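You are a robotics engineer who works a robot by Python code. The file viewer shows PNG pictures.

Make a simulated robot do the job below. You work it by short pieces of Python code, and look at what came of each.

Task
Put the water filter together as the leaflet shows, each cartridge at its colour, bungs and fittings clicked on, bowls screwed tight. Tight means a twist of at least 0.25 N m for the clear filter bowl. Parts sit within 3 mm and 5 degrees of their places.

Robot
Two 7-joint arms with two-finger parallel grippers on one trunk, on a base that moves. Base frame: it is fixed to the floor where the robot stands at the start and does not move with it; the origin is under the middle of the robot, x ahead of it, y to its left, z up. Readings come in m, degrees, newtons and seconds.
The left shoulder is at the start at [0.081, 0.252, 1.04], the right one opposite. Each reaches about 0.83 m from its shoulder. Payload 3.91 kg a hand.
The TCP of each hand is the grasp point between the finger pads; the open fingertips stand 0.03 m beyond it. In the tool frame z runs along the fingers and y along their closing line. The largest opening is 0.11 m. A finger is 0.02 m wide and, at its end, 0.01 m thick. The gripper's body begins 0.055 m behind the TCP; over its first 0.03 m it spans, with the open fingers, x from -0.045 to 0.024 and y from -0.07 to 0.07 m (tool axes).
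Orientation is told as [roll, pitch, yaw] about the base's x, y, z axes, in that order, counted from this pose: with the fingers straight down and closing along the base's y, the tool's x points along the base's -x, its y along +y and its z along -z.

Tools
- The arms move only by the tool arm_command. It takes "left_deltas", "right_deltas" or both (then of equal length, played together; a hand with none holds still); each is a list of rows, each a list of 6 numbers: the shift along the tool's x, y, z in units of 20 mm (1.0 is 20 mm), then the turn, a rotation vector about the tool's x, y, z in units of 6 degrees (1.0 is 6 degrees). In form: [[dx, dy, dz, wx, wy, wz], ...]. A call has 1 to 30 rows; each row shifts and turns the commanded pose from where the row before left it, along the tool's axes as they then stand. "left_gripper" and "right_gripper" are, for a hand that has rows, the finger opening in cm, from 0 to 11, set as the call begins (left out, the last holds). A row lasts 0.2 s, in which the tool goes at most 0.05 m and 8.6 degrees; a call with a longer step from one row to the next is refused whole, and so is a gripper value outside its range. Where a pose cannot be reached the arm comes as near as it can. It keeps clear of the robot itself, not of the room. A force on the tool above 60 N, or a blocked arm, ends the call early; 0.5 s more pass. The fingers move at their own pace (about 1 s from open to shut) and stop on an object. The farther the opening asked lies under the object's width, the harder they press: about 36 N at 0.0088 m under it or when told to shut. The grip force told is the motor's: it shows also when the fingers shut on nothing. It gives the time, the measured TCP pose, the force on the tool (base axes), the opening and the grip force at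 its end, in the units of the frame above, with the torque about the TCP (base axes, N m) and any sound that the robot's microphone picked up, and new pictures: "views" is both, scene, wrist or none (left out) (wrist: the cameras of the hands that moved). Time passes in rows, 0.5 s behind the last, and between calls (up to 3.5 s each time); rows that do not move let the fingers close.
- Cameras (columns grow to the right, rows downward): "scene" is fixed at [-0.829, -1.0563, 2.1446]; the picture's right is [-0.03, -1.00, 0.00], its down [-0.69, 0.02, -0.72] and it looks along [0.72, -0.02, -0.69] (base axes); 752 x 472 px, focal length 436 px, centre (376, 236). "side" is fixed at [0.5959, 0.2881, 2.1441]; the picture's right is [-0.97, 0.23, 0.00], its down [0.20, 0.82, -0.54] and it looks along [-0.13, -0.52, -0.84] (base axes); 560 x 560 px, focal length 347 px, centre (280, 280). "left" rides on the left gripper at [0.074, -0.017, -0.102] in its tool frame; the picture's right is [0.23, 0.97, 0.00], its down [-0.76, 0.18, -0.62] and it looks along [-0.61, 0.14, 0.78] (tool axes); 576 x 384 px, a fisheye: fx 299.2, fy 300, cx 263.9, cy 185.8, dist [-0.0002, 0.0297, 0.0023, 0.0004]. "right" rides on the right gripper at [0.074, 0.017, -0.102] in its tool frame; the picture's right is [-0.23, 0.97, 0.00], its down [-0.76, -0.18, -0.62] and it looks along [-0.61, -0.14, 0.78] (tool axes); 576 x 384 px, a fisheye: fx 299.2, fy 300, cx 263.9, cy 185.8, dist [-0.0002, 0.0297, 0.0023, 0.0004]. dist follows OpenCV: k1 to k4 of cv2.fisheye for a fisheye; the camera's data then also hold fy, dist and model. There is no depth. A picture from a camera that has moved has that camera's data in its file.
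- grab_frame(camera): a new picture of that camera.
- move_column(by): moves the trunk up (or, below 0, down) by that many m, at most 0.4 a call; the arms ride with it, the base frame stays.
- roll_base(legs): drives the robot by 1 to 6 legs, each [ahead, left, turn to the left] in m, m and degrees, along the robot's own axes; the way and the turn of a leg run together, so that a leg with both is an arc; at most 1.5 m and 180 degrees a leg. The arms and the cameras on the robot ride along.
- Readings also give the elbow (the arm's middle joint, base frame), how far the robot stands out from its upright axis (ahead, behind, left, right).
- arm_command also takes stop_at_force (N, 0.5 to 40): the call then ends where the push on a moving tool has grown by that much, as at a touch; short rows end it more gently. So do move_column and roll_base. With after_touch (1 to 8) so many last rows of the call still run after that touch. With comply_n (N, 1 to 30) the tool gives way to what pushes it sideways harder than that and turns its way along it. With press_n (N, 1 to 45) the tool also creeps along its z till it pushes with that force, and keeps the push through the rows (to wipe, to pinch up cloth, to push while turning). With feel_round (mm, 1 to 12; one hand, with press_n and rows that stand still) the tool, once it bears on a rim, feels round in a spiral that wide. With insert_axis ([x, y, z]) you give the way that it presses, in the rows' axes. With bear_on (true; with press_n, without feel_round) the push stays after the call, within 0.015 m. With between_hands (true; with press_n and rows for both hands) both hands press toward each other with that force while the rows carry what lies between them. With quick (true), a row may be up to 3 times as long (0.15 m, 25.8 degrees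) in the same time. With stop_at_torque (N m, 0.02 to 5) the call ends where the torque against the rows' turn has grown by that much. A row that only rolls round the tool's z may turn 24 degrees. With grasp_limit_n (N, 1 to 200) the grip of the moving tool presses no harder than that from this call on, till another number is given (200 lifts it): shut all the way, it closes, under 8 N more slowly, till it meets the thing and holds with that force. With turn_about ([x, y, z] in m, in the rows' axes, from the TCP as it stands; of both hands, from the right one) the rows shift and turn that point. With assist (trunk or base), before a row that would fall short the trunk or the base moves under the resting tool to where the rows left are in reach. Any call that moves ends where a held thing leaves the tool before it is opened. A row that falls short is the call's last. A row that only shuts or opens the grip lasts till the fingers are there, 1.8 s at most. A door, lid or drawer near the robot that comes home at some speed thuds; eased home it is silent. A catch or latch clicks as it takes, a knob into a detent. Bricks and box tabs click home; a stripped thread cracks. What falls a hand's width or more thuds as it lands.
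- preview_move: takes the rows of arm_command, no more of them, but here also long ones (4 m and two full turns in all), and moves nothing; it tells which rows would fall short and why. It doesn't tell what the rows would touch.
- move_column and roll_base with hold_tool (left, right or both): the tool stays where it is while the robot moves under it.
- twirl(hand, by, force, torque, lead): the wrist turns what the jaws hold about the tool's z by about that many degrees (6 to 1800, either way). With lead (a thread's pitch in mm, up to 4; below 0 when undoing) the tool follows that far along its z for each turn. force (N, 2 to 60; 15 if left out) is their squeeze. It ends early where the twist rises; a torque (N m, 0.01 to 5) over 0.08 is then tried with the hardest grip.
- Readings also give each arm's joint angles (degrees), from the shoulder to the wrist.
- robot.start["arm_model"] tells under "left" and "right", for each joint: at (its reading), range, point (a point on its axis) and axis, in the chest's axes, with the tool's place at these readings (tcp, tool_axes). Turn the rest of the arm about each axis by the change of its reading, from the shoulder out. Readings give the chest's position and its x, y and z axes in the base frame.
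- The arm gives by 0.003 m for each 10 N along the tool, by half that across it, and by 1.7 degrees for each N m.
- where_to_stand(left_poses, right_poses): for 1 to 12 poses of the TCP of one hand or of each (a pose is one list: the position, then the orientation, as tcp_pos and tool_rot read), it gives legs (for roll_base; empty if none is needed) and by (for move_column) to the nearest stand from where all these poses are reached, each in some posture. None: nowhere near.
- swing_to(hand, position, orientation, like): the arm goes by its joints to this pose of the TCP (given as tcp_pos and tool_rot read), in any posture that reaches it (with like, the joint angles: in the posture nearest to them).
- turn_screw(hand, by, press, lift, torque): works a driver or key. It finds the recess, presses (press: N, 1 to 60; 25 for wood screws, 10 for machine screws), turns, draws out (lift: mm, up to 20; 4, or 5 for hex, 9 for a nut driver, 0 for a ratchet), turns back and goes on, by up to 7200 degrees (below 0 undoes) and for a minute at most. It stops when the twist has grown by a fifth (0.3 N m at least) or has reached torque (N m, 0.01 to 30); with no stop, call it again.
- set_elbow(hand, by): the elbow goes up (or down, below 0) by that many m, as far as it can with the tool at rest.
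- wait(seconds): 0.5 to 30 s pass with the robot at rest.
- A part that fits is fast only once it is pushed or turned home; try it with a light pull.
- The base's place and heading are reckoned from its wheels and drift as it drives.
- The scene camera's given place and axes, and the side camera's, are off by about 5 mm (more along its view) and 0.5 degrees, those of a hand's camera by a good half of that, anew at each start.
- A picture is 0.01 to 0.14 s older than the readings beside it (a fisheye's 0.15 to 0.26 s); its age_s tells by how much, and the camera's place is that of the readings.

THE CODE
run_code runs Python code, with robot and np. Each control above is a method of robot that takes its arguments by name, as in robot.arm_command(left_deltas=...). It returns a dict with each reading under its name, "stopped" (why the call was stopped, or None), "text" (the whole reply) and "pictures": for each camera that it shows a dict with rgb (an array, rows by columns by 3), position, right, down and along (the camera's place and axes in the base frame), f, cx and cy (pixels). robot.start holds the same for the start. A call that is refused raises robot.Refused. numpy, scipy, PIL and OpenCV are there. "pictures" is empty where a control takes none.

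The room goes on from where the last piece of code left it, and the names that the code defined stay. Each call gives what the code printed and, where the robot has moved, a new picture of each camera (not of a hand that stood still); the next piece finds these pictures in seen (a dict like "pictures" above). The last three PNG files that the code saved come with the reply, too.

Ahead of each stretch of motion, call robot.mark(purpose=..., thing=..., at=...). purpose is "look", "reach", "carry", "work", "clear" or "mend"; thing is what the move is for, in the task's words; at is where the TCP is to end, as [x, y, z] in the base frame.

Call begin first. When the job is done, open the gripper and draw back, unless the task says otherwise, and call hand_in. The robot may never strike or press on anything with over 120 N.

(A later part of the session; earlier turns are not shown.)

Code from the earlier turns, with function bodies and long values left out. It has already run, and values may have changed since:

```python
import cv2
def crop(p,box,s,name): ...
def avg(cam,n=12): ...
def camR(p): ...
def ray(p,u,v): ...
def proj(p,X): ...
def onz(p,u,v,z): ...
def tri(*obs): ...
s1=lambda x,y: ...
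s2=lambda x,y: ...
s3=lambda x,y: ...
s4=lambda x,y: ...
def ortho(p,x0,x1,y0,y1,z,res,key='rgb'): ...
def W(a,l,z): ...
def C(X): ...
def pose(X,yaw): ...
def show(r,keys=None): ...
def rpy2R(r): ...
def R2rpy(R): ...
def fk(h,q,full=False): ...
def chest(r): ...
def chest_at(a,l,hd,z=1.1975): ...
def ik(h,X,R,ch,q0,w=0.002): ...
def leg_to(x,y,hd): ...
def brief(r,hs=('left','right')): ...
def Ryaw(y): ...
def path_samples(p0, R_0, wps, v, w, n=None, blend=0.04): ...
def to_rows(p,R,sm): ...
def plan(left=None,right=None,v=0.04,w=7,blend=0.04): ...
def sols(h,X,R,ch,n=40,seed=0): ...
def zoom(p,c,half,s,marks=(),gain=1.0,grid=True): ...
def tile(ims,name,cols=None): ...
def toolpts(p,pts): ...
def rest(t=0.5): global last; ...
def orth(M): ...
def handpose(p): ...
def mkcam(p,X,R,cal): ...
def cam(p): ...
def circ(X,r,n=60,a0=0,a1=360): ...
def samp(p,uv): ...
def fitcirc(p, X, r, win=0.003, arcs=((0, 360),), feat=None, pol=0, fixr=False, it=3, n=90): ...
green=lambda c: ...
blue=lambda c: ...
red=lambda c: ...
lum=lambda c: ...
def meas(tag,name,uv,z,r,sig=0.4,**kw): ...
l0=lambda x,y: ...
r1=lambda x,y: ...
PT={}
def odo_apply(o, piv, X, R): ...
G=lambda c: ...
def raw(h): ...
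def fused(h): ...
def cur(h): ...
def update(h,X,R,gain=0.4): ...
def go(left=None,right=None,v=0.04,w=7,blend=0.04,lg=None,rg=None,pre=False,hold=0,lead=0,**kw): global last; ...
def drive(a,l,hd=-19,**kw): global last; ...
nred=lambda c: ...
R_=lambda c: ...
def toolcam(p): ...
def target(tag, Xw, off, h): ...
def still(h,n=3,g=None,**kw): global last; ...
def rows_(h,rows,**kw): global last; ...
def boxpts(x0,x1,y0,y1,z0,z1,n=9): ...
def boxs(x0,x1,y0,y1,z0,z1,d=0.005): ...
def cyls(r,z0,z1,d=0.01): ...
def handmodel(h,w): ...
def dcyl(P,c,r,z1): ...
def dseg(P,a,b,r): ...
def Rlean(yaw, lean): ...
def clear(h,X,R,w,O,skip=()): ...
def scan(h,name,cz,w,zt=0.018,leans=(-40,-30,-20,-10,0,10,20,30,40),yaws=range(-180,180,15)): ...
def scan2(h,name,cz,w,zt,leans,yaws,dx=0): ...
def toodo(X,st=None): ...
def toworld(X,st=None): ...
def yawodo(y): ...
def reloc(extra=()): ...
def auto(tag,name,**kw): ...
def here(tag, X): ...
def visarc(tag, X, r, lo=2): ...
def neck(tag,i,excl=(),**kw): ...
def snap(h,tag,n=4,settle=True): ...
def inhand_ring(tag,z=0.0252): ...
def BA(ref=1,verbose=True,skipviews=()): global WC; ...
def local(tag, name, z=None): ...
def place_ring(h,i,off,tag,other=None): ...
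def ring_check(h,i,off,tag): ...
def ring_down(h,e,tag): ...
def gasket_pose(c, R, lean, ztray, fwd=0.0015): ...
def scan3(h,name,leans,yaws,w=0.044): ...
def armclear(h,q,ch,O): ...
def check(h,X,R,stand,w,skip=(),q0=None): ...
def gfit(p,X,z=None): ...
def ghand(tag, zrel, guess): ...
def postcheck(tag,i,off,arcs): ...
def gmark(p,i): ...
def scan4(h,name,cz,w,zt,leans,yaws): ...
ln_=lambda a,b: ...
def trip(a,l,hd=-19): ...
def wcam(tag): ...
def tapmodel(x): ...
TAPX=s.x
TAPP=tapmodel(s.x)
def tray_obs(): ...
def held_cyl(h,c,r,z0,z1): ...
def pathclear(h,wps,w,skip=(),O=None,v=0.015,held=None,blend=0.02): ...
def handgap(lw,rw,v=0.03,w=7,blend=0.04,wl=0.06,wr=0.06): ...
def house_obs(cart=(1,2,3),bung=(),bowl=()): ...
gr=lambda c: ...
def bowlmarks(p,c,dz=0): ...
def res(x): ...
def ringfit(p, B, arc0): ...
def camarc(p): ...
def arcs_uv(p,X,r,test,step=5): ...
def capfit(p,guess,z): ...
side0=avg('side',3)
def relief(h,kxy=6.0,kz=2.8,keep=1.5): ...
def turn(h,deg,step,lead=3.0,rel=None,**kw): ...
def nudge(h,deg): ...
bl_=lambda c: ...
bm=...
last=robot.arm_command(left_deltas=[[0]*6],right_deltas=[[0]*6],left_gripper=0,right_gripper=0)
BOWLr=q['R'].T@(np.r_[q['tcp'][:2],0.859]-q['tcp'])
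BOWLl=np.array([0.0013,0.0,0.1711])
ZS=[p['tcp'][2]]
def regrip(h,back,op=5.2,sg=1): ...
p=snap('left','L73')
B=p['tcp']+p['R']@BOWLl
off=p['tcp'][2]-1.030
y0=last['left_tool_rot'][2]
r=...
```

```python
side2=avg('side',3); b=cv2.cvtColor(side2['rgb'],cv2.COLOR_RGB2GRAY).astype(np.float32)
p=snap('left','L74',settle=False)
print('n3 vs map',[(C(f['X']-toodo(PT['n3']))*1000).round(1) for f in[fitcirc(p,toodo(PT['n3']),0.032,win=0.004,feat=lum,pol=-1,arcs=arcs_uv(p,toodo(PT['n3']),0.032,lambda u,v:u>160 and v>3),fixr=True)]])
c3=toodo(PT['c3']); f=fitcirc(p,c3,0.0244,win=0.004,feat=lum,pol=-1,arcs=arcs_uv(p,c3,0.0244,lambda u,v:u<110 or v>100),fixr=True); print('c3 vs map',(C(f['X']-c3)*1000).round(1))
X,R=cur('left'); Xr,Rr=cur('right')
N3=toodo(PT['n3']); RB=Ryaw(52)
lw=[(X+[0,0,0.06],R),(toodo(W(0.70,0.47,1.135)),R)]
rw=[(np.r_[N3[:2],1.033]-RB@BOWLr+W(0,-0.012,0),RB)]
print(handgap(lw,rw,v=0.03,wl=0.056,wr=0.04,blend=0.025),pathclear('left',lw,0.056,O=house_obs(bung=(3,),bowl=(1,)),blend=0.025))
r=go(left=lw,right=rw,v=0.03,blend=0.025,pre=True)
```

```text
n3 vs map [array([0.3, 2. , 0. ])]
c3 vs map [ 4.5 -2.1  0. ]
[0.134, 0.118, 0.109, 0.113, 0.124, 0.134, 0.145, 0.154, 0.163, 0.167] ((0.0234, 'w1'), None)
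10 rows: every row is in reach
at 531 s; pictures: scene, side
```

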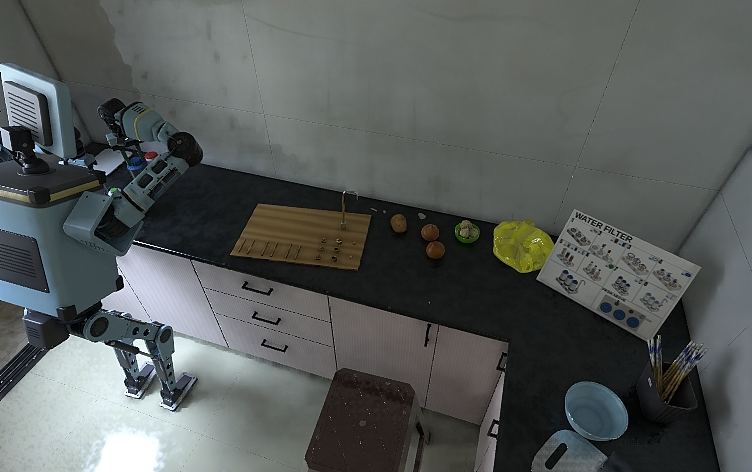

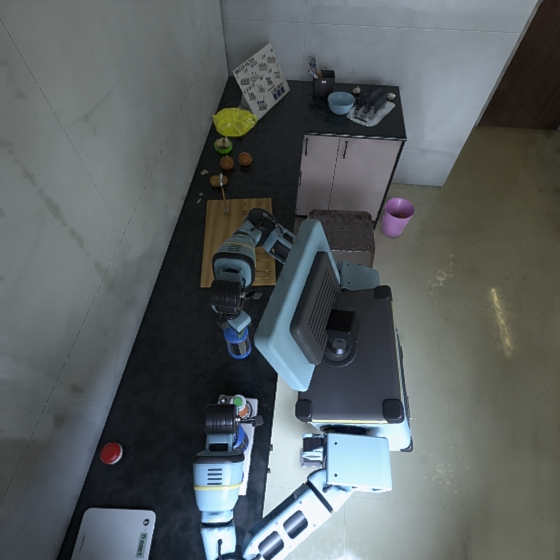

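```python
robot.mark(purpose='carry',thing='clear filter bowl',at=[float(x) for x in np.r_[N3[:2],1.077]])
r=go(left=lw,right=rw,v=0.03,blend=0.025,lg=5.6,lead=3)
q=snap('right','R76'); B=q['tcp']+q['R']@BOWLr; c3=toodo(PT['c3'])
q4=cam('R74')
tile([zoom(q,(262,45),(60,45),8,marks=[proj(q,circ(N3,0.032,50)),proj(q,circ(c3,0.0244,40)),proj(q,circ(B,0.0376,50))]),zoom(q4,(262,45),(60,45),8,gain=1.4,marks=[proj(q4,circ(q4['tcp']+q4['R']@BOWLr,0.0376,50))])],'b.png')
```

```text
t 534.0 stopped: None base [0.2826, 0.0172, -15.9] chest z 1.2009
  left C [0.6797 0.4732 1.134 ] rot [-0.1, 0.0, -18.0] F [-0.6, -0.4, 1.3] T [-0.01, 0.01, 0.01] w 0.056 gf 0.0 q [118.9, 63.6, -77.5, 109.2, -79.4, 107.5, -134.3]
  right C [0.6037 0.2009 1.2026] rot [0.0, 0.0, 51.9] F [-0.9, -0.2, -1.8] T [0.01, -0.01, 0.02] w 0.0387 gf 35.7 q [132.3, 0.8, -77.5, 92.7, -67.2, 100.8, -151.4]
  * left joints allow a turn about the tool's z of [30.0, -310.0]
  * right joints allow a turn about the tool's z of [350.0, -20.0]
  * stops so far 2
  err left [ 1.7 -0.3 -1.1] mm [-0.12  0.15 -0.8 ]
  err right [-2.1  1.3 -0.6] mm [ 0.01 -0.02 -0.11]
at 535 s; pictures: scene, right, left, side, b.png
```

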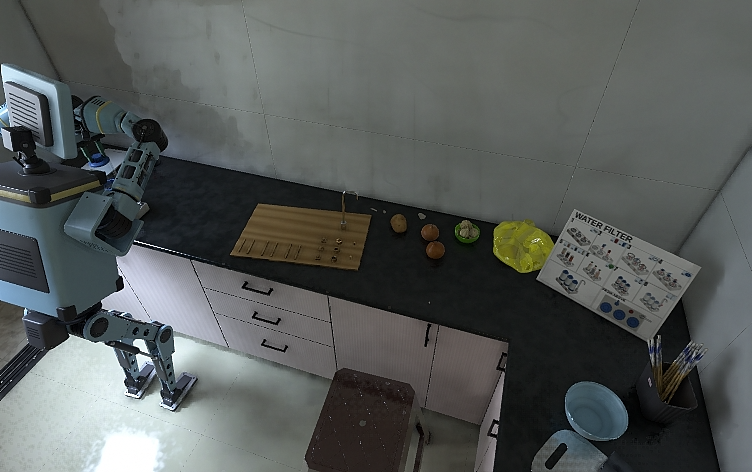

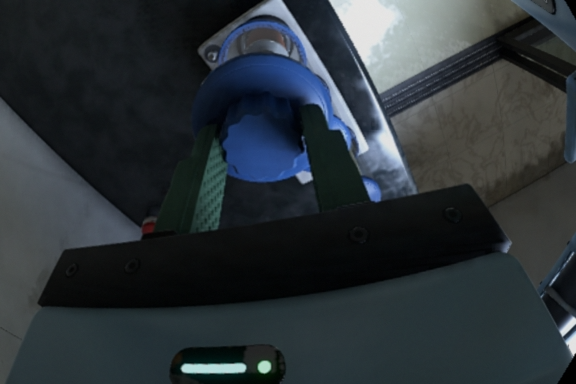

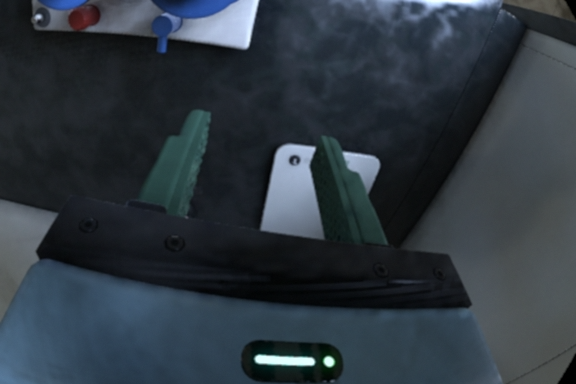

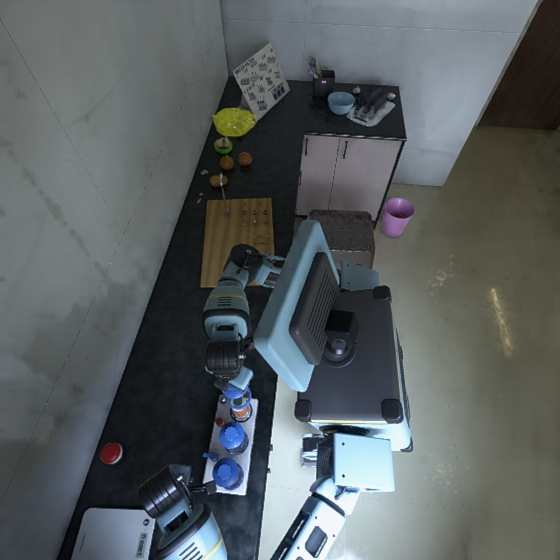

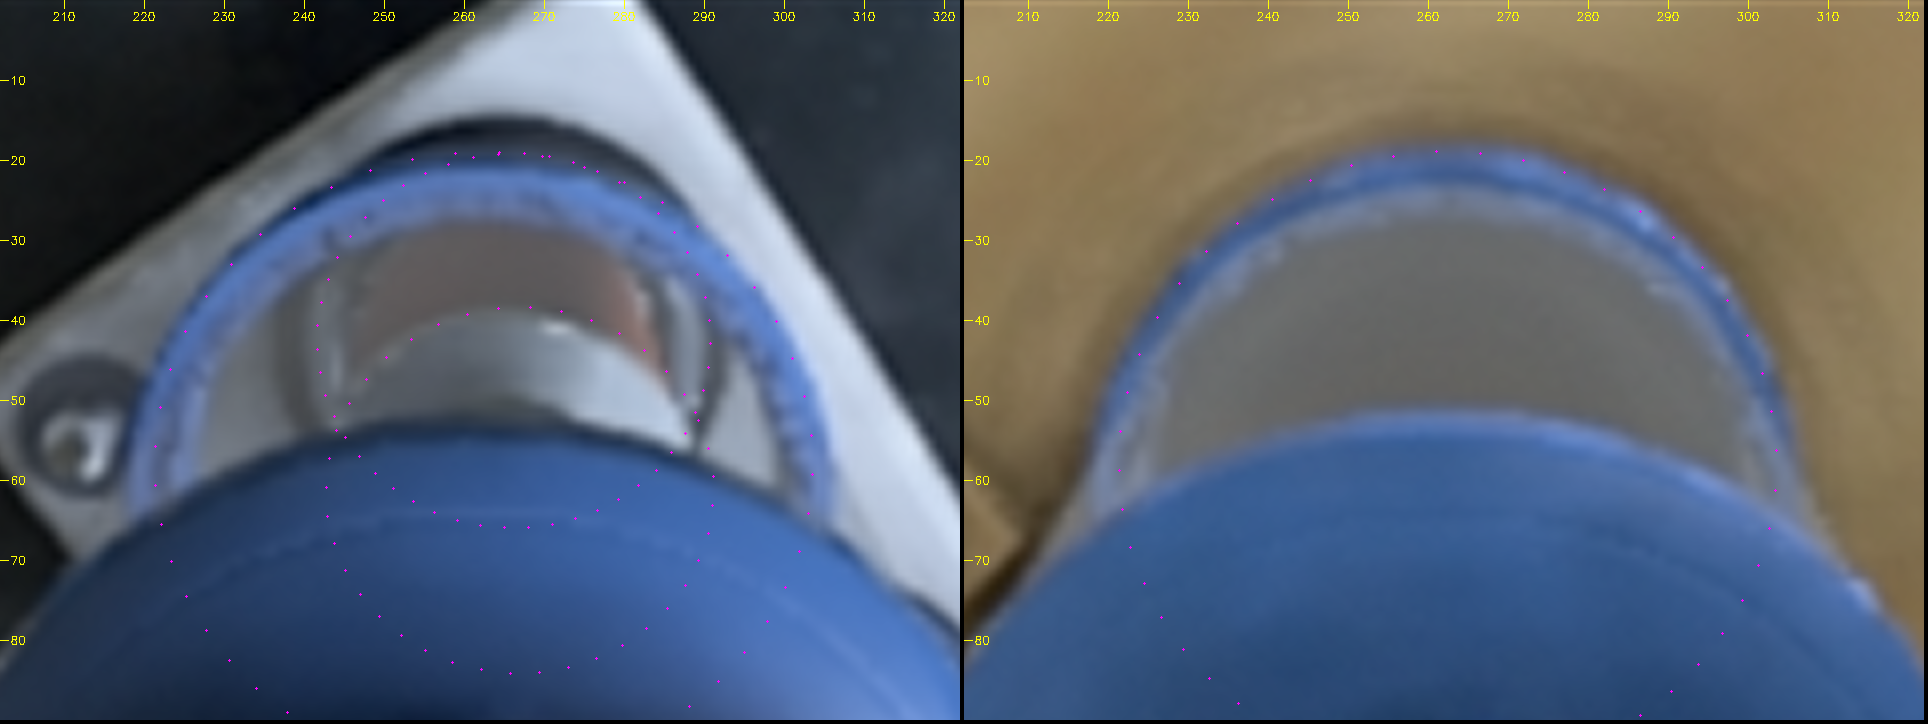

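```python
sg=toodo(PT['sgrey']); f=fitcirc(q,sg,0.013,win=0.003,feat=lum,pol=1,arcs=arcs_uv(q,sg,0.013,lambda u,v:u<216 and not(u<208 and v>56)),fixr=True)
fo=fitcirc(q,np.r_[N3[:2],0.8945],0.0386,win=0.004,feat=lum,pol=1,arcs=arcs_uv(q,np.r_[N3[:2],0.8945],0.0386,lambda u,v:v<22 and 250<u<286),fixr=True)
print('barb',(C(f['X']-sg)*1000).round(1),f['med'],'oring',(C(fo['X']-N3)*1000).round(1))
BOWLr=np.array([-0.0006,0.0,0.1708])
X,R=cur('right'); Nw=N3+(f['X']-sg)*[0.7,0.7,0]; N=X+R@(q['R'].T@(Nw-q['tcp']))
Xa=np.r_[N[:2],1.03]-RB@BOWLr; Xh=np.r_[N[:2],0.917]-RB@BOWLr
rw=[(Xa,RB),(Xh,RB)]
r=go(right=rw,v=0.015,blend=0.005,pre=True)
if 'every row' in r['text']:
    r=go(right=rw,v=0.015,blend=0.005)
    q=snap('right','R77'); B=q['tcp']+q['R']@BOWLr; print(C(B))
    def thru(p,B,v0=12):
        im=zoom(p,(262,v0+38),(52,38),9,grid=False).astype(float); lo=np.percentile(im[100:380,150:780],5); im=np.clip((im-lo+15)*2.2,0,255).astype(np.uint8); im2=im.copy()
        for r_,z in((0.032,0.908),(0.0283,0.908),(0.0376,B[2])):
            for u,v in proj(p,circ(np.r_[B[:2],z],r_,60)): cv2.circle(im2,(int((u-210)*9),int((v-v0)*9)),2,(255,0,255),-1)
        tile([im,im2],'c.png')
    thru(q,B,4)
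```

```text
barb [1.9 0.9 0. ] 0.19044375119562848 oring [  2.3   0.3 -13.4]
10 rows: every row is in reach
t 536.9 stopped: None base [0.2826, 0.0172, -15.9] chest z 1.2036
  right C [0.6094 0.2091 1.0893] rot [-0.1, -0.1, 51.7] F [0.6, 0.2, -1.7] T [-0.03, 0.02, 0.0] w 0.0387 gf 35.3 q [122.7, 0.7, -87.5, 99.4, -77.4, 90.5, -148.7]
  * right joints allow a turn about the tool's z of [330.0, -20.0]
  * stops so far 2
  err right [ 1.2 -1.1  0.7] mm [-0.01 -0.12 -0.25]
[0.6097 0.2106 0.9179]
at 537 s; pictures: scene, right, side, c.png
```

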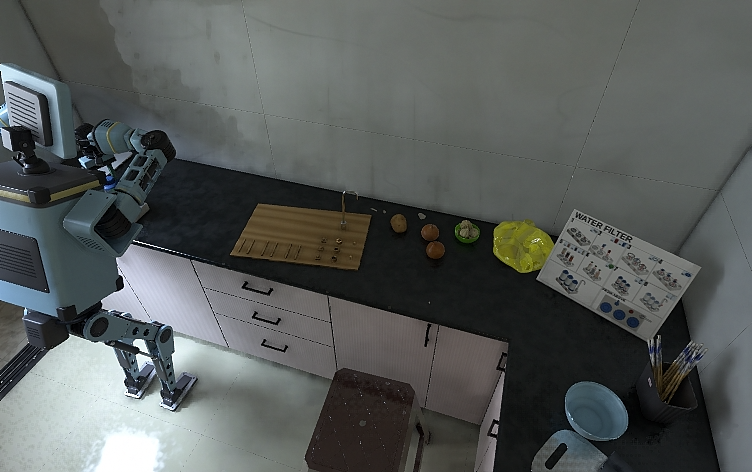

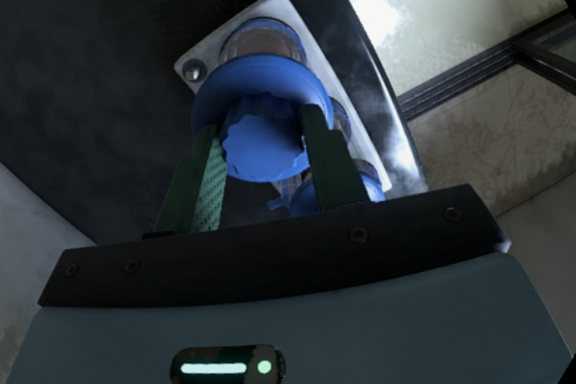

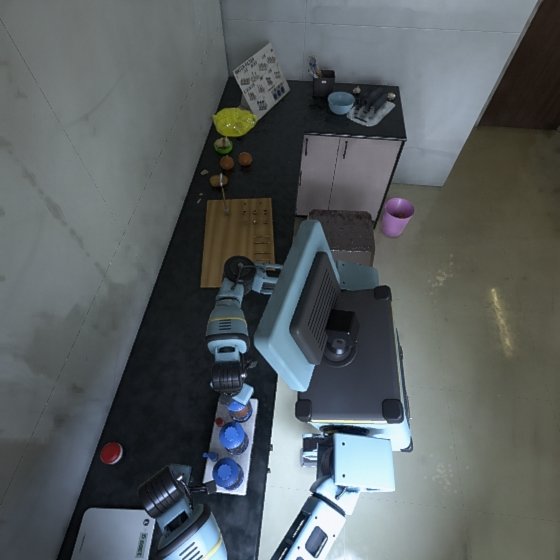

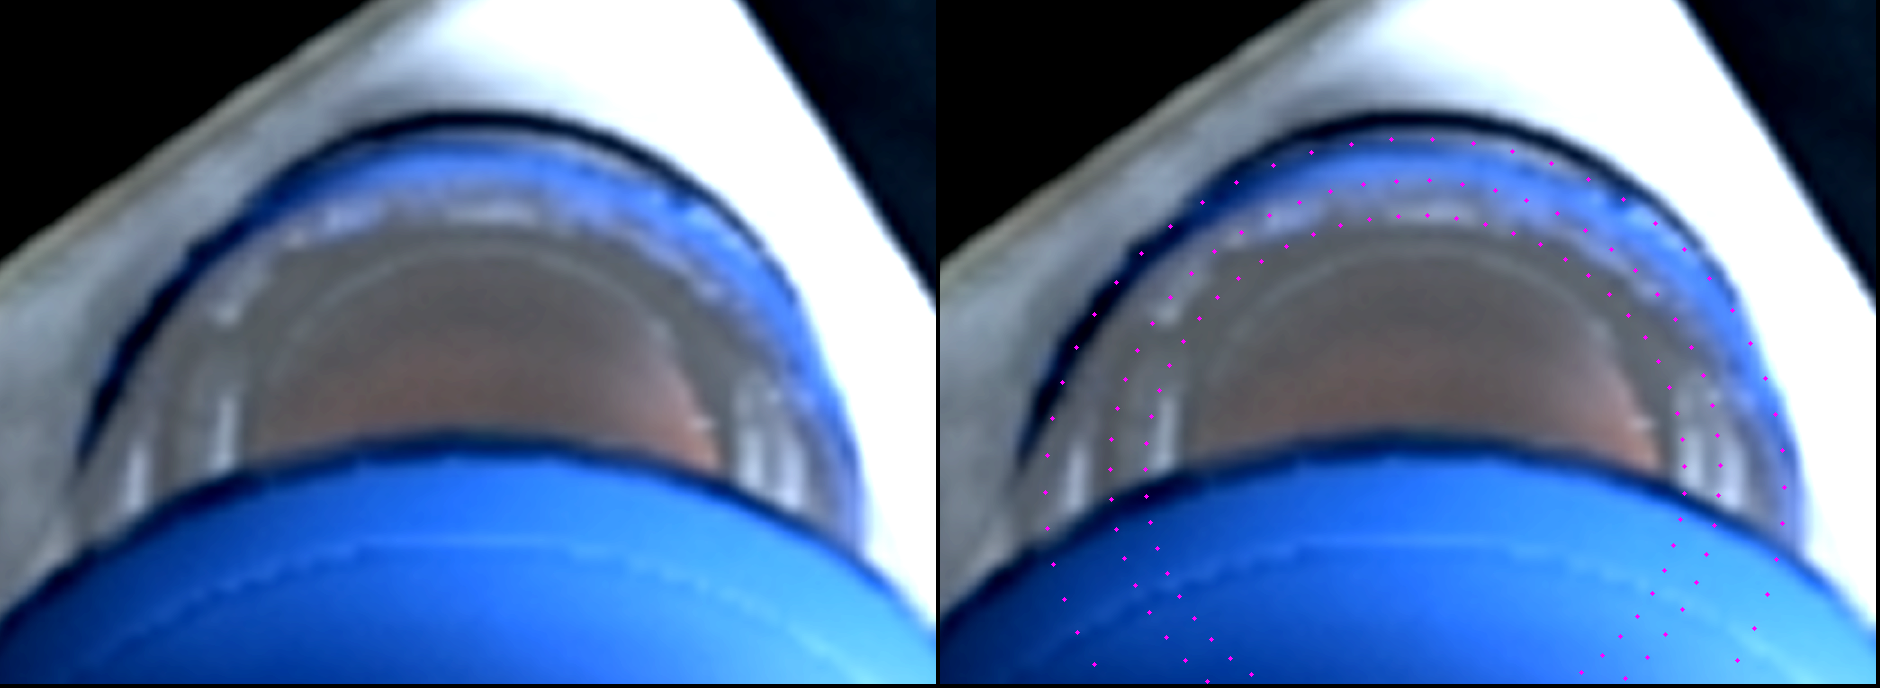

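```python
f=fitcirc(q,sg+(Nw-N3),0.013,win=0.003,feat=lum,pol=1,arcs=arcs_uv(q,sg,0.013,lambda u,v:not(u<194 and v>72))); e=f['X']-sg+N3-B
ur=np.r_[q['right'][:2],0]; ur/=np.linalg.norm(ur); ud=np.cross([0,0,-1.],ur)
print('n3 via barb - foot',(C(e)*1000).round(1),'right',round(e@ur*1000,1),'x tool',round(e@q['R'][:,0]*1000,1),f['r'],f['med'])
a=camarc(q); fo=fitcirc(q,np.r_[B[:2],0.8945],0.0386,win=0.004,feat=lum,pol=1,arcs=((a-25,a+45),),fixr=True); e2=fo['X']-B; print('oring - foot',(C(e2)*1000).round(1),'right',round(e2@ur*1000,1),'x tool',round(e2@q['R'][:,0]*1000,1))
tile([zoom(q,f['uv'],20,8,marks=[f['pts']],gain=2)],'b.png')
```

```text
n3 via barb - foot [ -0.5   1.8 -10. ] right 1.3 x tool -1.5 0.013282292272799359 0.0995278815438972
oring - foot [ -0.    0.8 -23.4] right 0.4 x tool -0.7
at 537 s; pictures: b.png
```

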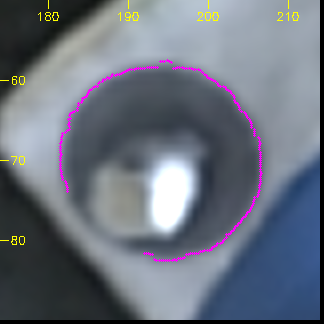

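```python
X,R=cur('right'); d=W(-0.0006,0.0016,0)
r=go(right=[(X+d+[0,0,-0.004],RB),(X+d+[0,0,-0.019],RB)],v=0.0025,blend=0.002,stop_at_force=5)
q=snap('right','R78'); B=q['tcp']+q['R']@BOWLr; print('foot',C(B)); thru(q,B,4)
```

```text
t 539.5 stopped: stopped in row 8 (right hand): the force on the tool changed by as much as was asked; the commanded pose now lies on the row's line, as far along as the tool got base [0.2826, 0.0172, -15.9] chest z 1.2036
  right C [0.608  0.2114 1.0764] rot [0.1, 0.1, 52.2] F [-0.2, -0.1, -3.6] T [0.04, 0.02, 0.0] w 0.0387 gf 36.4 q [121.6, 0.3, -88.4, 99.6, -78.5, 89.7, -148.8]
  * right joints allow a turn about the tool's z of [340.0, -20.0]
  * stops so far 2
  * stopped in row 8 (right hand) the force on the tool changed by as much as was asked; the commanded pose now lies on the row's line, as far along as the tool got
  err right [ 0.2 -0.4  7.2] mm [0.03 0.12 0.24]
foot [0.608  0.2124 0.9055]
at 540 s; pictures: scene, right, side, c.png
```

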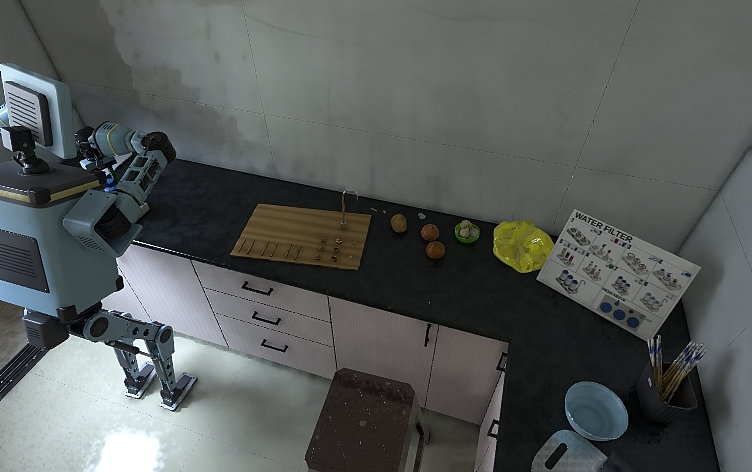

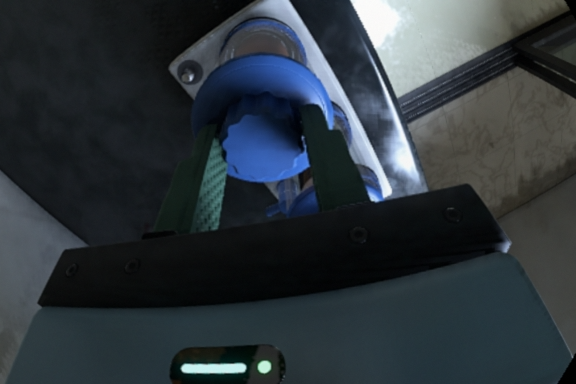

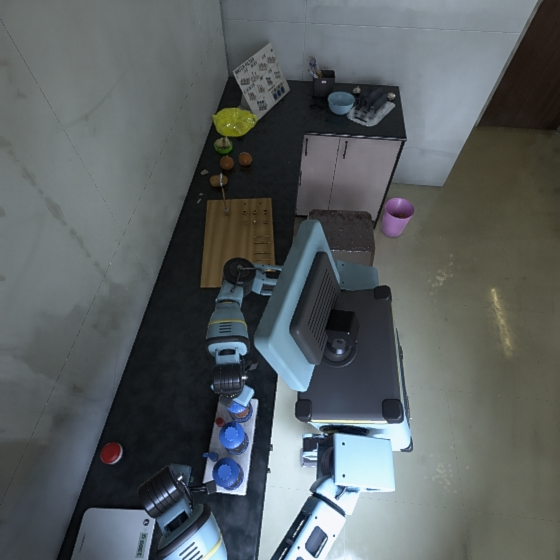

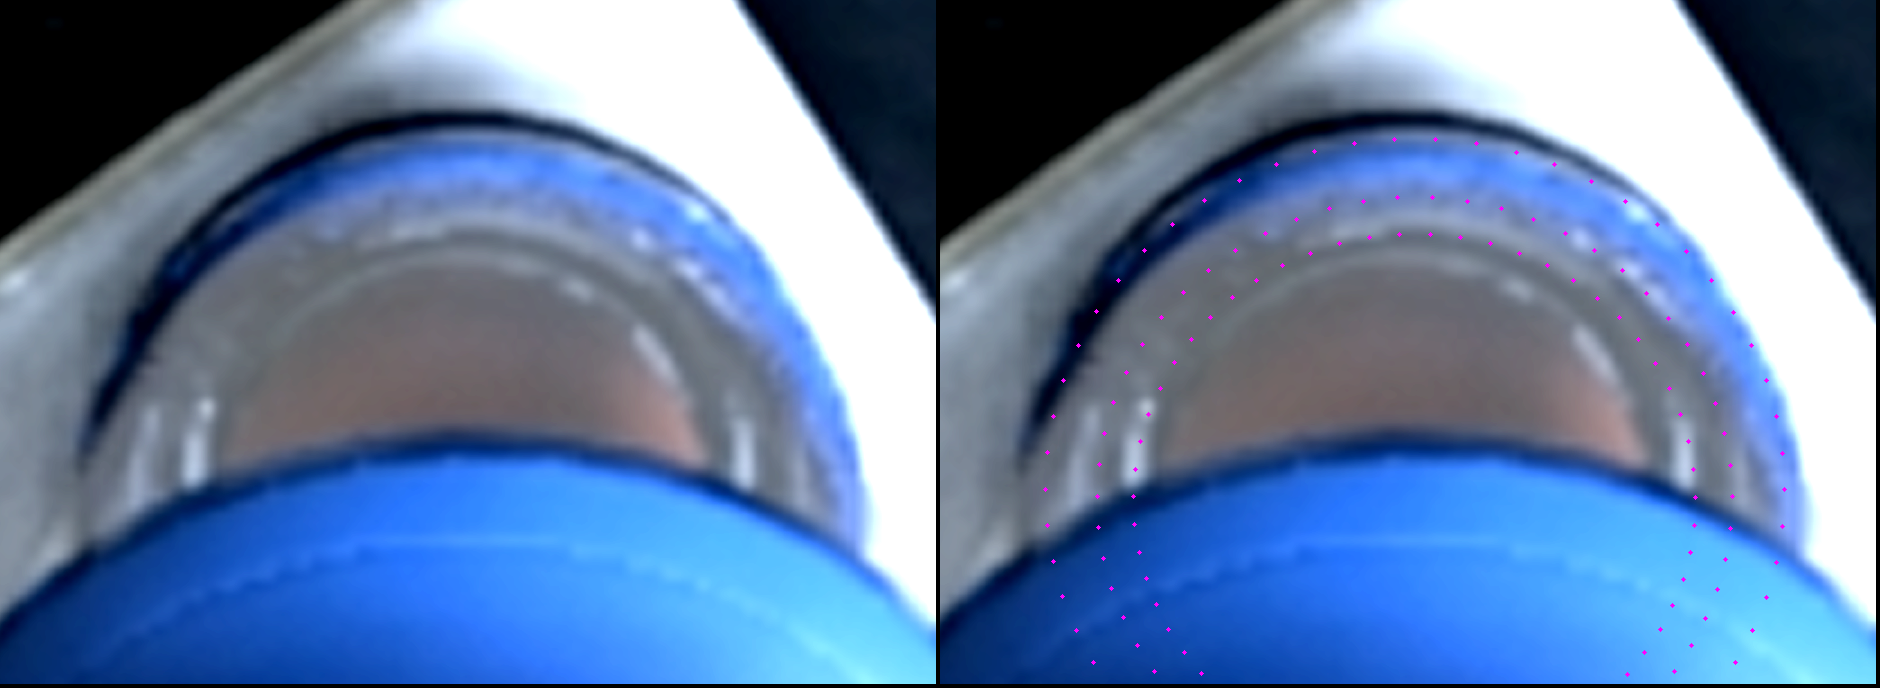

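```python
robot.mark(purpose='work',thing='clear filter bowl',at=[float(x) for x in cur('right')[0]-[0,0,0.0095]])
ZS=[q['tcp'][2]]
print(robot.preview_move(right_deltas=[[0,0,0,0,0,3.0]]*16)['text'])
r=rows_('right',[[0,0,0,0,0,3.0]]*16+[[0]*6],press_n=4,stop_at_torque=0.2)
q=snap('right','R79'); B=q['tcp']+q['R']@BOWLr; ZS.append(q['tcp'][2]); print('foot',C(B),np.diff(ZS),last['right_mean force'],last['right_torque'],C(last['right_elbow']))
```

```text
every row is in reach
t 543.8 stopped: None base [0.2826, 0.0173, -15.9] chest z 1.2036
  right C [0.607  0.2114 1.074 ] rot [0.1, 0.0, 124.2] F [-0.4, 0.0, 0.0] T [0.03, -0.03, 0.01] w 0.0387 gf 35.6 q [144.0, -3.3, -109.4, 99.7, -57.3, 66.7, 130.0]
  * right joints allow a turn about the tool's z of [50.0, -310.0]
  * stops so far 2
foot [0.6075 0.2113 0.9035] [-0.0021] [0.49, -0.16, 0.16] [-0.05, -0.01, -0.01] [ 0.5979 -0.0765  1.3709]
at 544 s; pictures: scene, right, side
```

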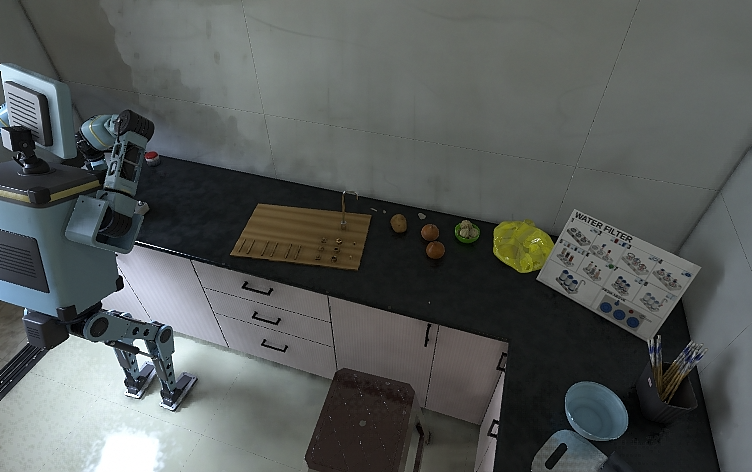

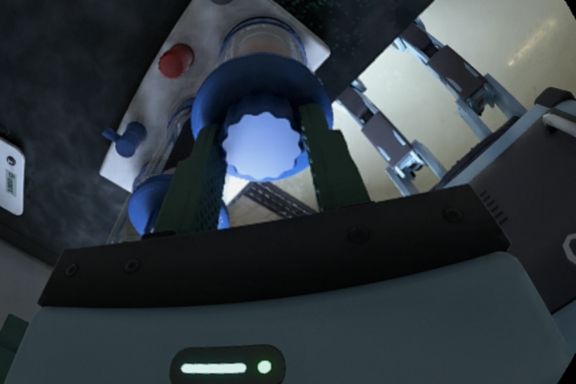

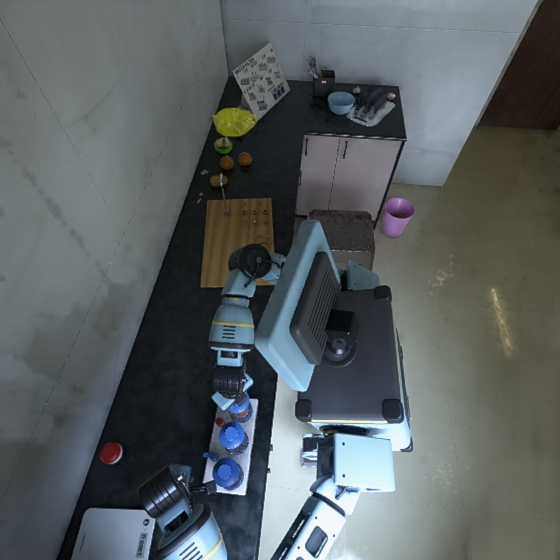

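```python
regrip('right',285)
r=rows_('right',[[0,0,0,0,0,3.0]]*15+[[0]*6],press_n=3,stop_at_torque=0.15)
q=snap('right','R80'); B=q['tcp']+q['R']@BOWLr; ZS.append(q['tcp'][2]); print('foot',C(B),np.diff(ZS),last['right_mean force'],last['right_torque'],C(last['right_elbow']))
tile([zoom(q,(262,105),(90,95),4,marks=bm(q,q['tcp'][2]-1.0298),gain=1.5)],'b.png')
```

```text
t 545.2 stopped: None base [0.2826, 0.0172, -15.9] chest z 1.2036
  right C [0.6083 0.2119 1.0726] rot [0.1, 0.0, 124.2] F [0.0, 0.0, -0.4] T [-0.02, 0.01, 0.0] w 0.0525 gf 0.0 q [143.9, -3.4, -109.5, 99.8, -57.4, 66.6, 130.1]
  * left_mean force [0.05, 0.39, 0.04]
  * right_mean force [-0.31, -0.03, -0.16]
  * right joints allow a turn about the tool's z of [50.0, -310.0]
  * stops so far 2
t 548.1 stopped: None base [0.2826, 0.0172, -15.9] chest z 1.2032
  right C [0.6086 0.2124 1.073 ] rot [-0.1, -0.2, 49.3] F [0.2, 0.6, -0.1] T [0.0, 0.01, -0.04] w 0.0525 gf 0.1 q [118.1, 0.2, -86.1, 99.7, -81.4, 92.3, -145.1]
  * right joints allow a turn about the tool's z of [340.0, -20.0]
  * stops so far 2
t 549.0 stopped: None base [0.2826, 0.0172, -15.9] chest z 1.2032
  right C [0.6091 0.2115 1.0734] rot [-0.1, -0.2, 49.3] F [0.4, -0.1, -1.3] T [0.03, -0.02, -0.07] w 0.0389 gf 36.0 q [118.2, 0.2, -86.2, 99.7, -81.4, 92.3, -145.2]
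  * left_mean force [0.16, -0.07, 0.0]
  * right_mean force [-0.08, 0.01, -0.13]
  * right joints allow a turn about the tool's z of [340.0, -20.0]
  * stops so far 2
  elbow [ 0.6465 -0.0928  1.2474]
t 552.6 stopped: None base [0.2827, 0.0173, -15.9] chest z 1.2032
  right C [0.6076 0.2114 1.0696] rot [0.0, -0.2, 139.1] F [-2.2, -0.4, 2.6] T [0.02, 0.0, 0.02] w 0.0389 gf 35.8 q [133.5, -0.8, -100.7, 99.8, -67.9, 76.0, 120.5]
  * right joints allow a turn about the tool's z of [70.0, -290.0]
  * stops so far 2
foot [0.6064 0.2114 0.8999] [-0.0021 -0.0036] [-2.15, -0.37, 2.17] [0.0, 0.01, -0.06] [ 0.6285 -0.0901  1.323 ]
at 553 s; pictures: scene, right, side, b.png
```

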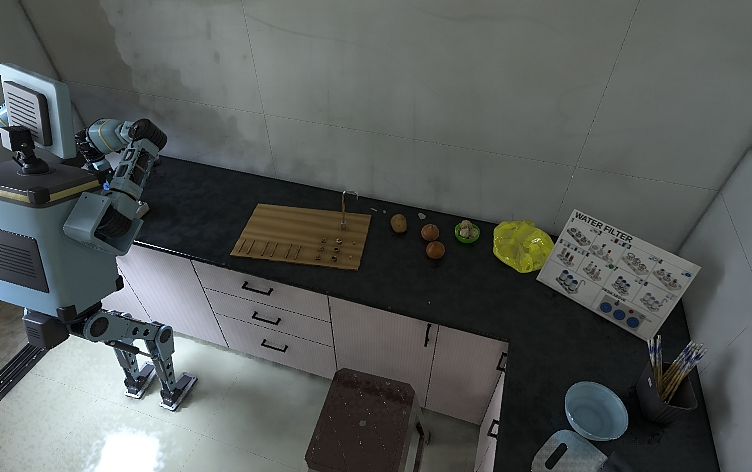

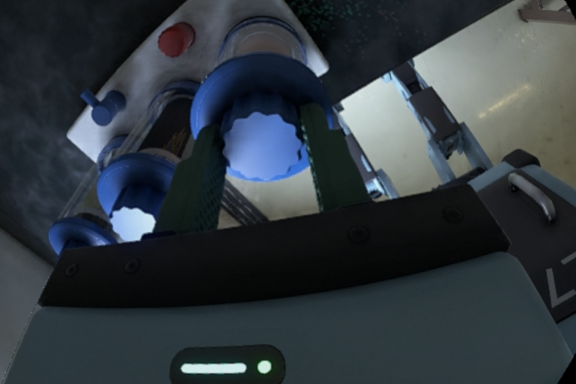

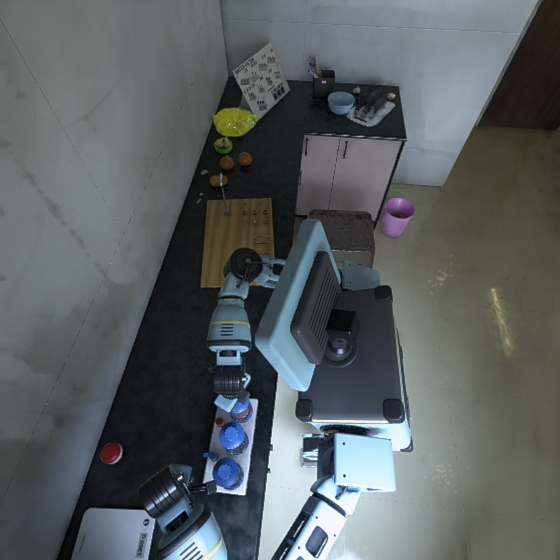

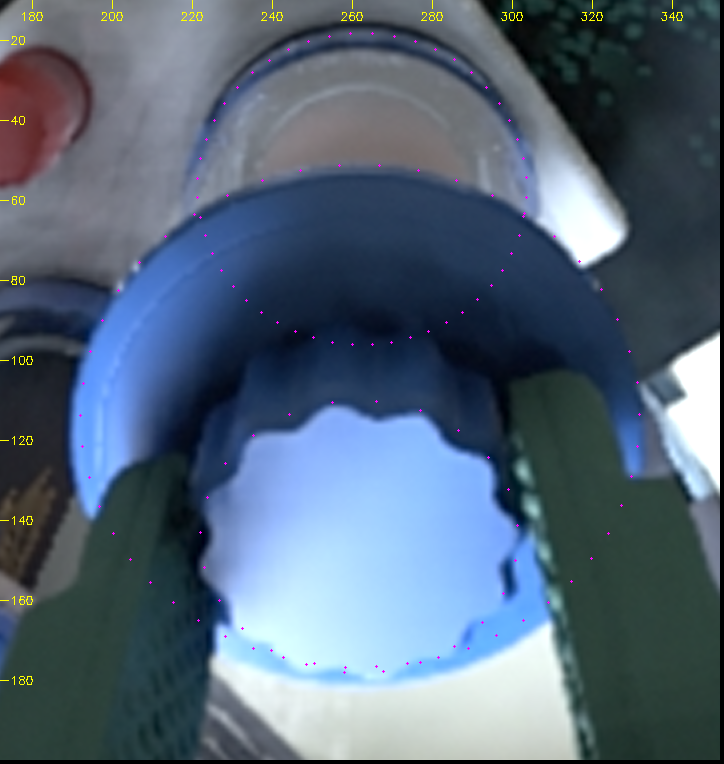

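```python
regrip('right',272)
r=rows_('right',[[0,0,0,0,0,3.0]]*15+[[0]*6],press_n=3,stop_at_torque=0.15)
rest(0.5); print('foot',last['right_tcp_pos'][2]-0.1708,last['right_mean force'],last['right_torque'])
if not r['stopped']:
    regrip('right',275)
    y0=last['right_tool_rot'][2]
    r=rows_('right',[[0,0,0,0,0,15/6]]*13+[[0,0,0,0,0,9/6]]*3+[[0,0,0,0,0,4.5/6]]*14,press_n=2.5,stop_at_torque=0.12)
    print('turned',(y0-r['right_tool_rot'][2])%360)
    rest(0.5); print(last['right_mean force'],last['right_torque'],last['right_tcp_pos'][2]-0.1708)
```

```text
t 554.1 stopped: None base [0.2826, 0.0172, -15.9] chest z 1.2032
  right C [0.6094 0.212  1.0699] rot [0.0, -0.2, 139.2] F [-0.6, 0.4, -0.6] T [0.0, 0.01, 0.02] w 0.0521 gf 0.0 q [133.4, -0.8, -100.7, 99.6, -67.9, 76.1, 120.3]
  * left_mean force [-0.25, -0.16, -0.77]
  * right_mean force [-0.2, -0.03, 0.06]
  * right joints allow a turn about the tool's z of [70.0, -290.0]
  * stops so far 2
t 557.0 stopped: None base [0.2826, 0.0173, -15.9] chest z 1.205
  right C [0.6093 0.2117 1.0698] rot [0.0, 0.1, 51.6] F [-0.7, 0.2, 0.5] T [0.03, -0.02, 0.04] w 0.0521 gf 0.1 q [115.4, 0.0, -84.4, 99.6, -83.5, 94.6, -147.4]
  * right joints allow a turn about the tool's z of [340.0, -20.0]
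  * stops so far 2
t 557.9 stopped: None base [0.2826, 0.0172, -15.9] chest z 1.205
  right C [0.6092 0.2117 1.0697] rot [0.0, 0.1, 51.2] F [-0.2, 0.7, 0.6] T [-0.03, 0.03, 0.01] w 0.0385 gf 36.1 q [115.4, 0.0, -84.4, 99.7, -83.5, 94.6, -147.0]
  * left_mean force [-0.08, -0.16, 0.05]
  * right_mean force [-0.1, 0.26, -0.09]
  * right joints allow a turn about the tool's z of [340.0, -20.0]
  * stops so far 2
  elbow [ 0.6487 -0.0916  1.2317]
t 561.6 stopped: None base [0.2826, 0.0173, -15.9] chest z 1.205
  right C [0.6087 0.2105 1.0679] rot [0.0, 0.1, 140.9] F [0.9, 0.4, 3.2] T [-0.06, -0.01, 0.03] w 0.0385 gf 36.1 q [127.0, 0.0, -95.4, 99.9, -74.0, 82.0, 121.0]
  * right joints allow a turn about the tool's z of [70.0, -290.0]
  * stops so far 2
foot 0.8971 [0.83, -0.46, 2.89] [-0.02, 0.04, 0.02]
t 562.7 stopped: None base [0.2826, 0.0172, -15.9] chest z 1.205
  right C [0.6091 0.2108 1.0677] rot [0.0, 0.1, 141.2] F [0.5, 0.1, -0.1] T [-0.03, -0.01, 0.0] w 0.0513 gf 0.0 q [126.9, 0.0, -95.4, 99.8, -74.0, 82.1, 120.7]
  * left_mean force [0.54, -0.13, 0.18]
  * right_mean force [0.28, -0.23, 0.01]
  * right joints allow a turn about the tool's z of [70.0, -290.0]
  * stops so far 2
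t 565.6 stopped: None base [0.2826, 0.0172, -15.9] chest z 1.2043
  right C [0.6098 0.2121 1.0688] rot [0.0, 0.0, 56.7] F [0.4, 1.1, -0.2] T [-0.04, -0.02, 0.02] w 0.0513 gf 0.0 q [113.8, -0.2, -82.8, 99.8, -85.1, 96.5, -152.2]
  * right joints allow a turn about the tool's z of [340.0, -20.0]
  * stops so far 2
t 566.5 stopped: None base [0.2826, 0.0172, -15.9] chest z 1.2043
  right C [0.6094 0.2122 1.0688] rot [0.0, 0.0, 56.2] F [-0.1, -0.2, 0.4] T [0.01, -0.06, 0.03] w 0.0389 gf 36.0 q [113.8, -0.2, -82.8, 99.7, -85.0, 96.4, -151.8]
  * left_mean force [0.2, -0.32, -0.03]
  * right_mean force [-0.49, -0.02, 0.03]
  * right joints allow a turn about the tool's z of [340.0, -20.0]
  * stops so far 2
  elbow [ 0.6509 -0.0936  1.2224]
t 571.9 stopped: stopped in row 25 (right hand): the torque grew by the amount asked; the commanded pose is now the measured one base [0.2827, 0.0173, -15.9] chest z 1.2043
  right C [0.6076 0.2112 1.0654] rot [0.0, 0.0, 161.2] F [0.1, 0.7, 0.3] T [-0.03, 0.04, -0.2] w 0.0389 gf 35.7 q [122.0, 0.3, -90.7, 100.0, -78.4, 87.4, 102.1]
  * right joints allow a turn about the tool's z of [70.0, -270.0]
  * stops so far 2
  * stopped in row 25 (right hand) the torque grew by the amount asked; the commanded pose is now the measured one
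turned 255.0
[-0.09, 0.22, -0.39] [0.02, -0.05, -0.14] 0.8945999999999998
at 572 s; pictures: scene, right, side
```

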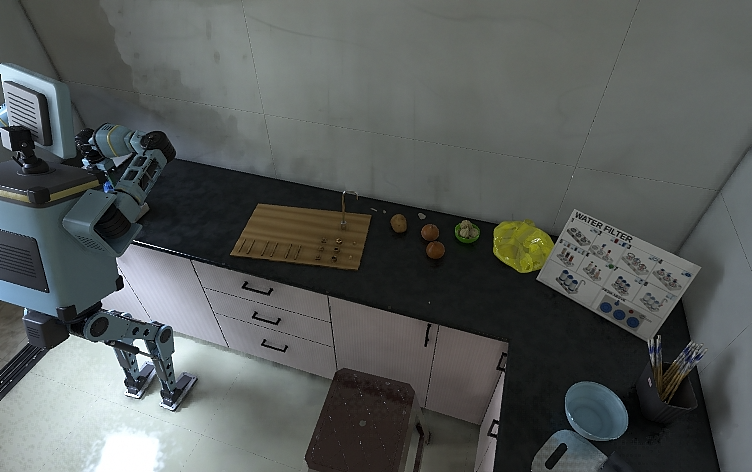

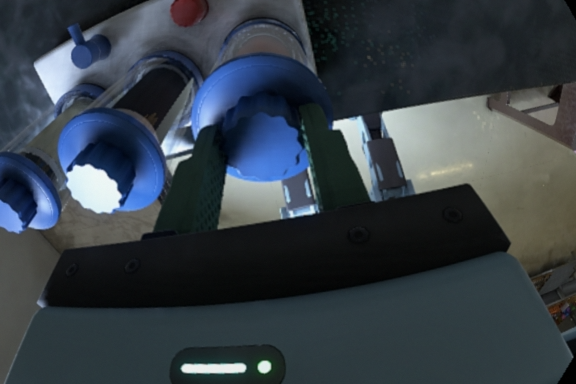

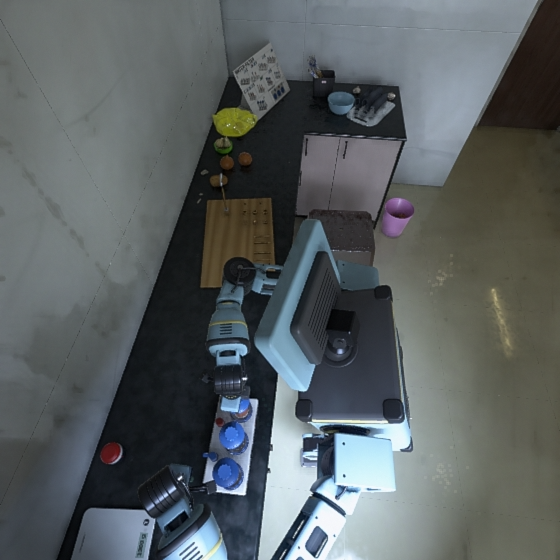

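```python
y0=last['right_tool_rot'][2]
r=rows_('right',[[0,0,0,0,0,1/6]]*4+[[0]*6]*2); print('turned',y0-r['right_tool_rot'][2])
rest(0.5); print(last['right_torque'])
side3=avg('side',3)
tile([zoom(side0,(235,440),(40,62),6),zoom(side3,(235,440),(40,62),6)],'b.png')
print(TAPP,TAPX); print([C(x) for x in TAPP], C(PT['tap']))
```

```text
t 573.7 stopped: None base [0.2826, 0.0172, -15.9] chest z 1.2043
  right C [0.6076 0.2112 1.0654] rot [-0.1, 0.0, 158.7] F [0.1, -0.4, -0.1] T [-0.02, -0.03, 0.5] w 0.0389 gf 35.7 q [122.1, 0.3, -90.8, 100.0, -78.3, 87.3, 104.6]
  * left_mean force [0.02, -0.25, -0.12]
  * right_mean force [0.22, -0.32, -0.28]
  * right joints allow a turn about the tool's z of [70.0, -270.0]
  * stops so far 2
turned 2.8000000000000114
[0.02, 0.0, 0.43]
(array([ 0.5547, -0.9582,  0.8922]), array([ 0.5603, -0.9675,  1.0594]), array([ 0.5506, -1.0279,  1.0563]), array([ 0.5495, -1.0261,  1.0238])) [ 0.0335 -0.0556  0.1675 -1.7293  0.0612  0.0326 -0.0003 -0.0003]
[array([ 0.8365, -0.7254,  0.8922]), array([ 0.8448, -0.7324,  1.0594]), array([ 0.8552, -0.7927,  1.0563]), array([ 0.8536, -0.7913,  1.0238])] [ 0.8367 -0.725   0.8922]
at 574 s; pictures: scene, side, b.png
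```

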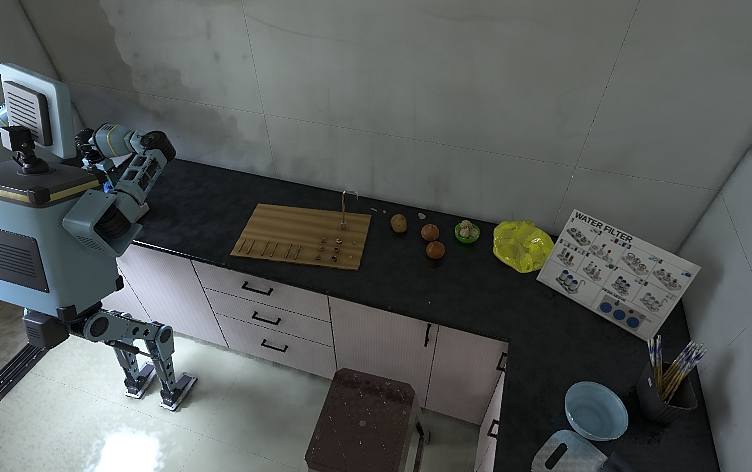

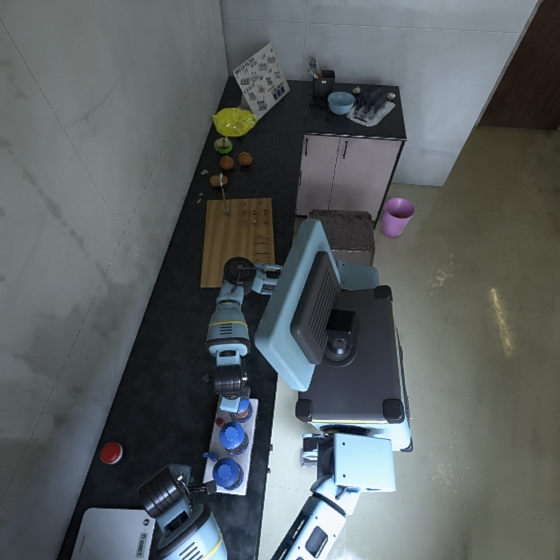

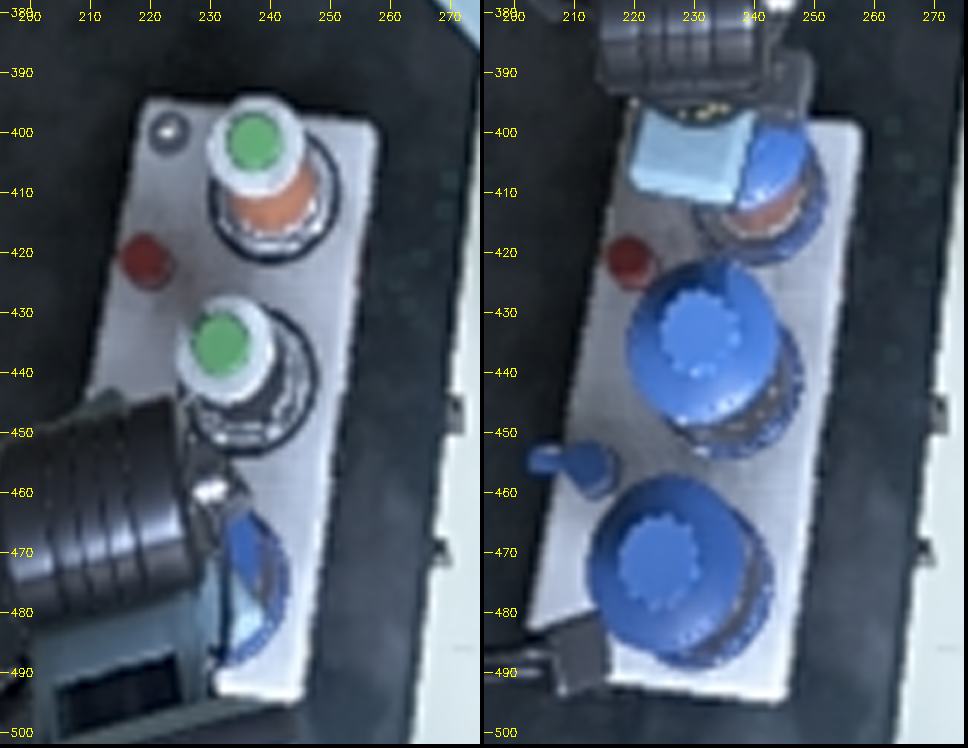

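```python
def tapmarks(p,st,P=None):
    P=P or TAPP; pts=[toodo(P[i]+(P[i+1]-P[i])*t,st) for i in range(3) for t in np.linspace(0,1,14 if i==0 else 6)]
    return [proj(p,np.array(pts))]
q47=cam('R47'); q55=cam('R55'); q46=cam('R46')
tile([zoom(q47,(70,165),(70,100),3.5,marks=tapmarks(q47,11),gain=2),zoom(q55,(520,140),(56,90),4,marks=tapmarks(q55,14),gain=2),zoom(q46,(120,125),(70,80),4.5,marks=tapmarks(q46,11),gain=1.6)],'b.png')
sc=avg('scene',6)
tile([zoom(sc,(620,275),(85,70),8,gain=1.1,grid=False)],'c.png')
```

```text
at 574 s; pictures: b.png, c.png
```

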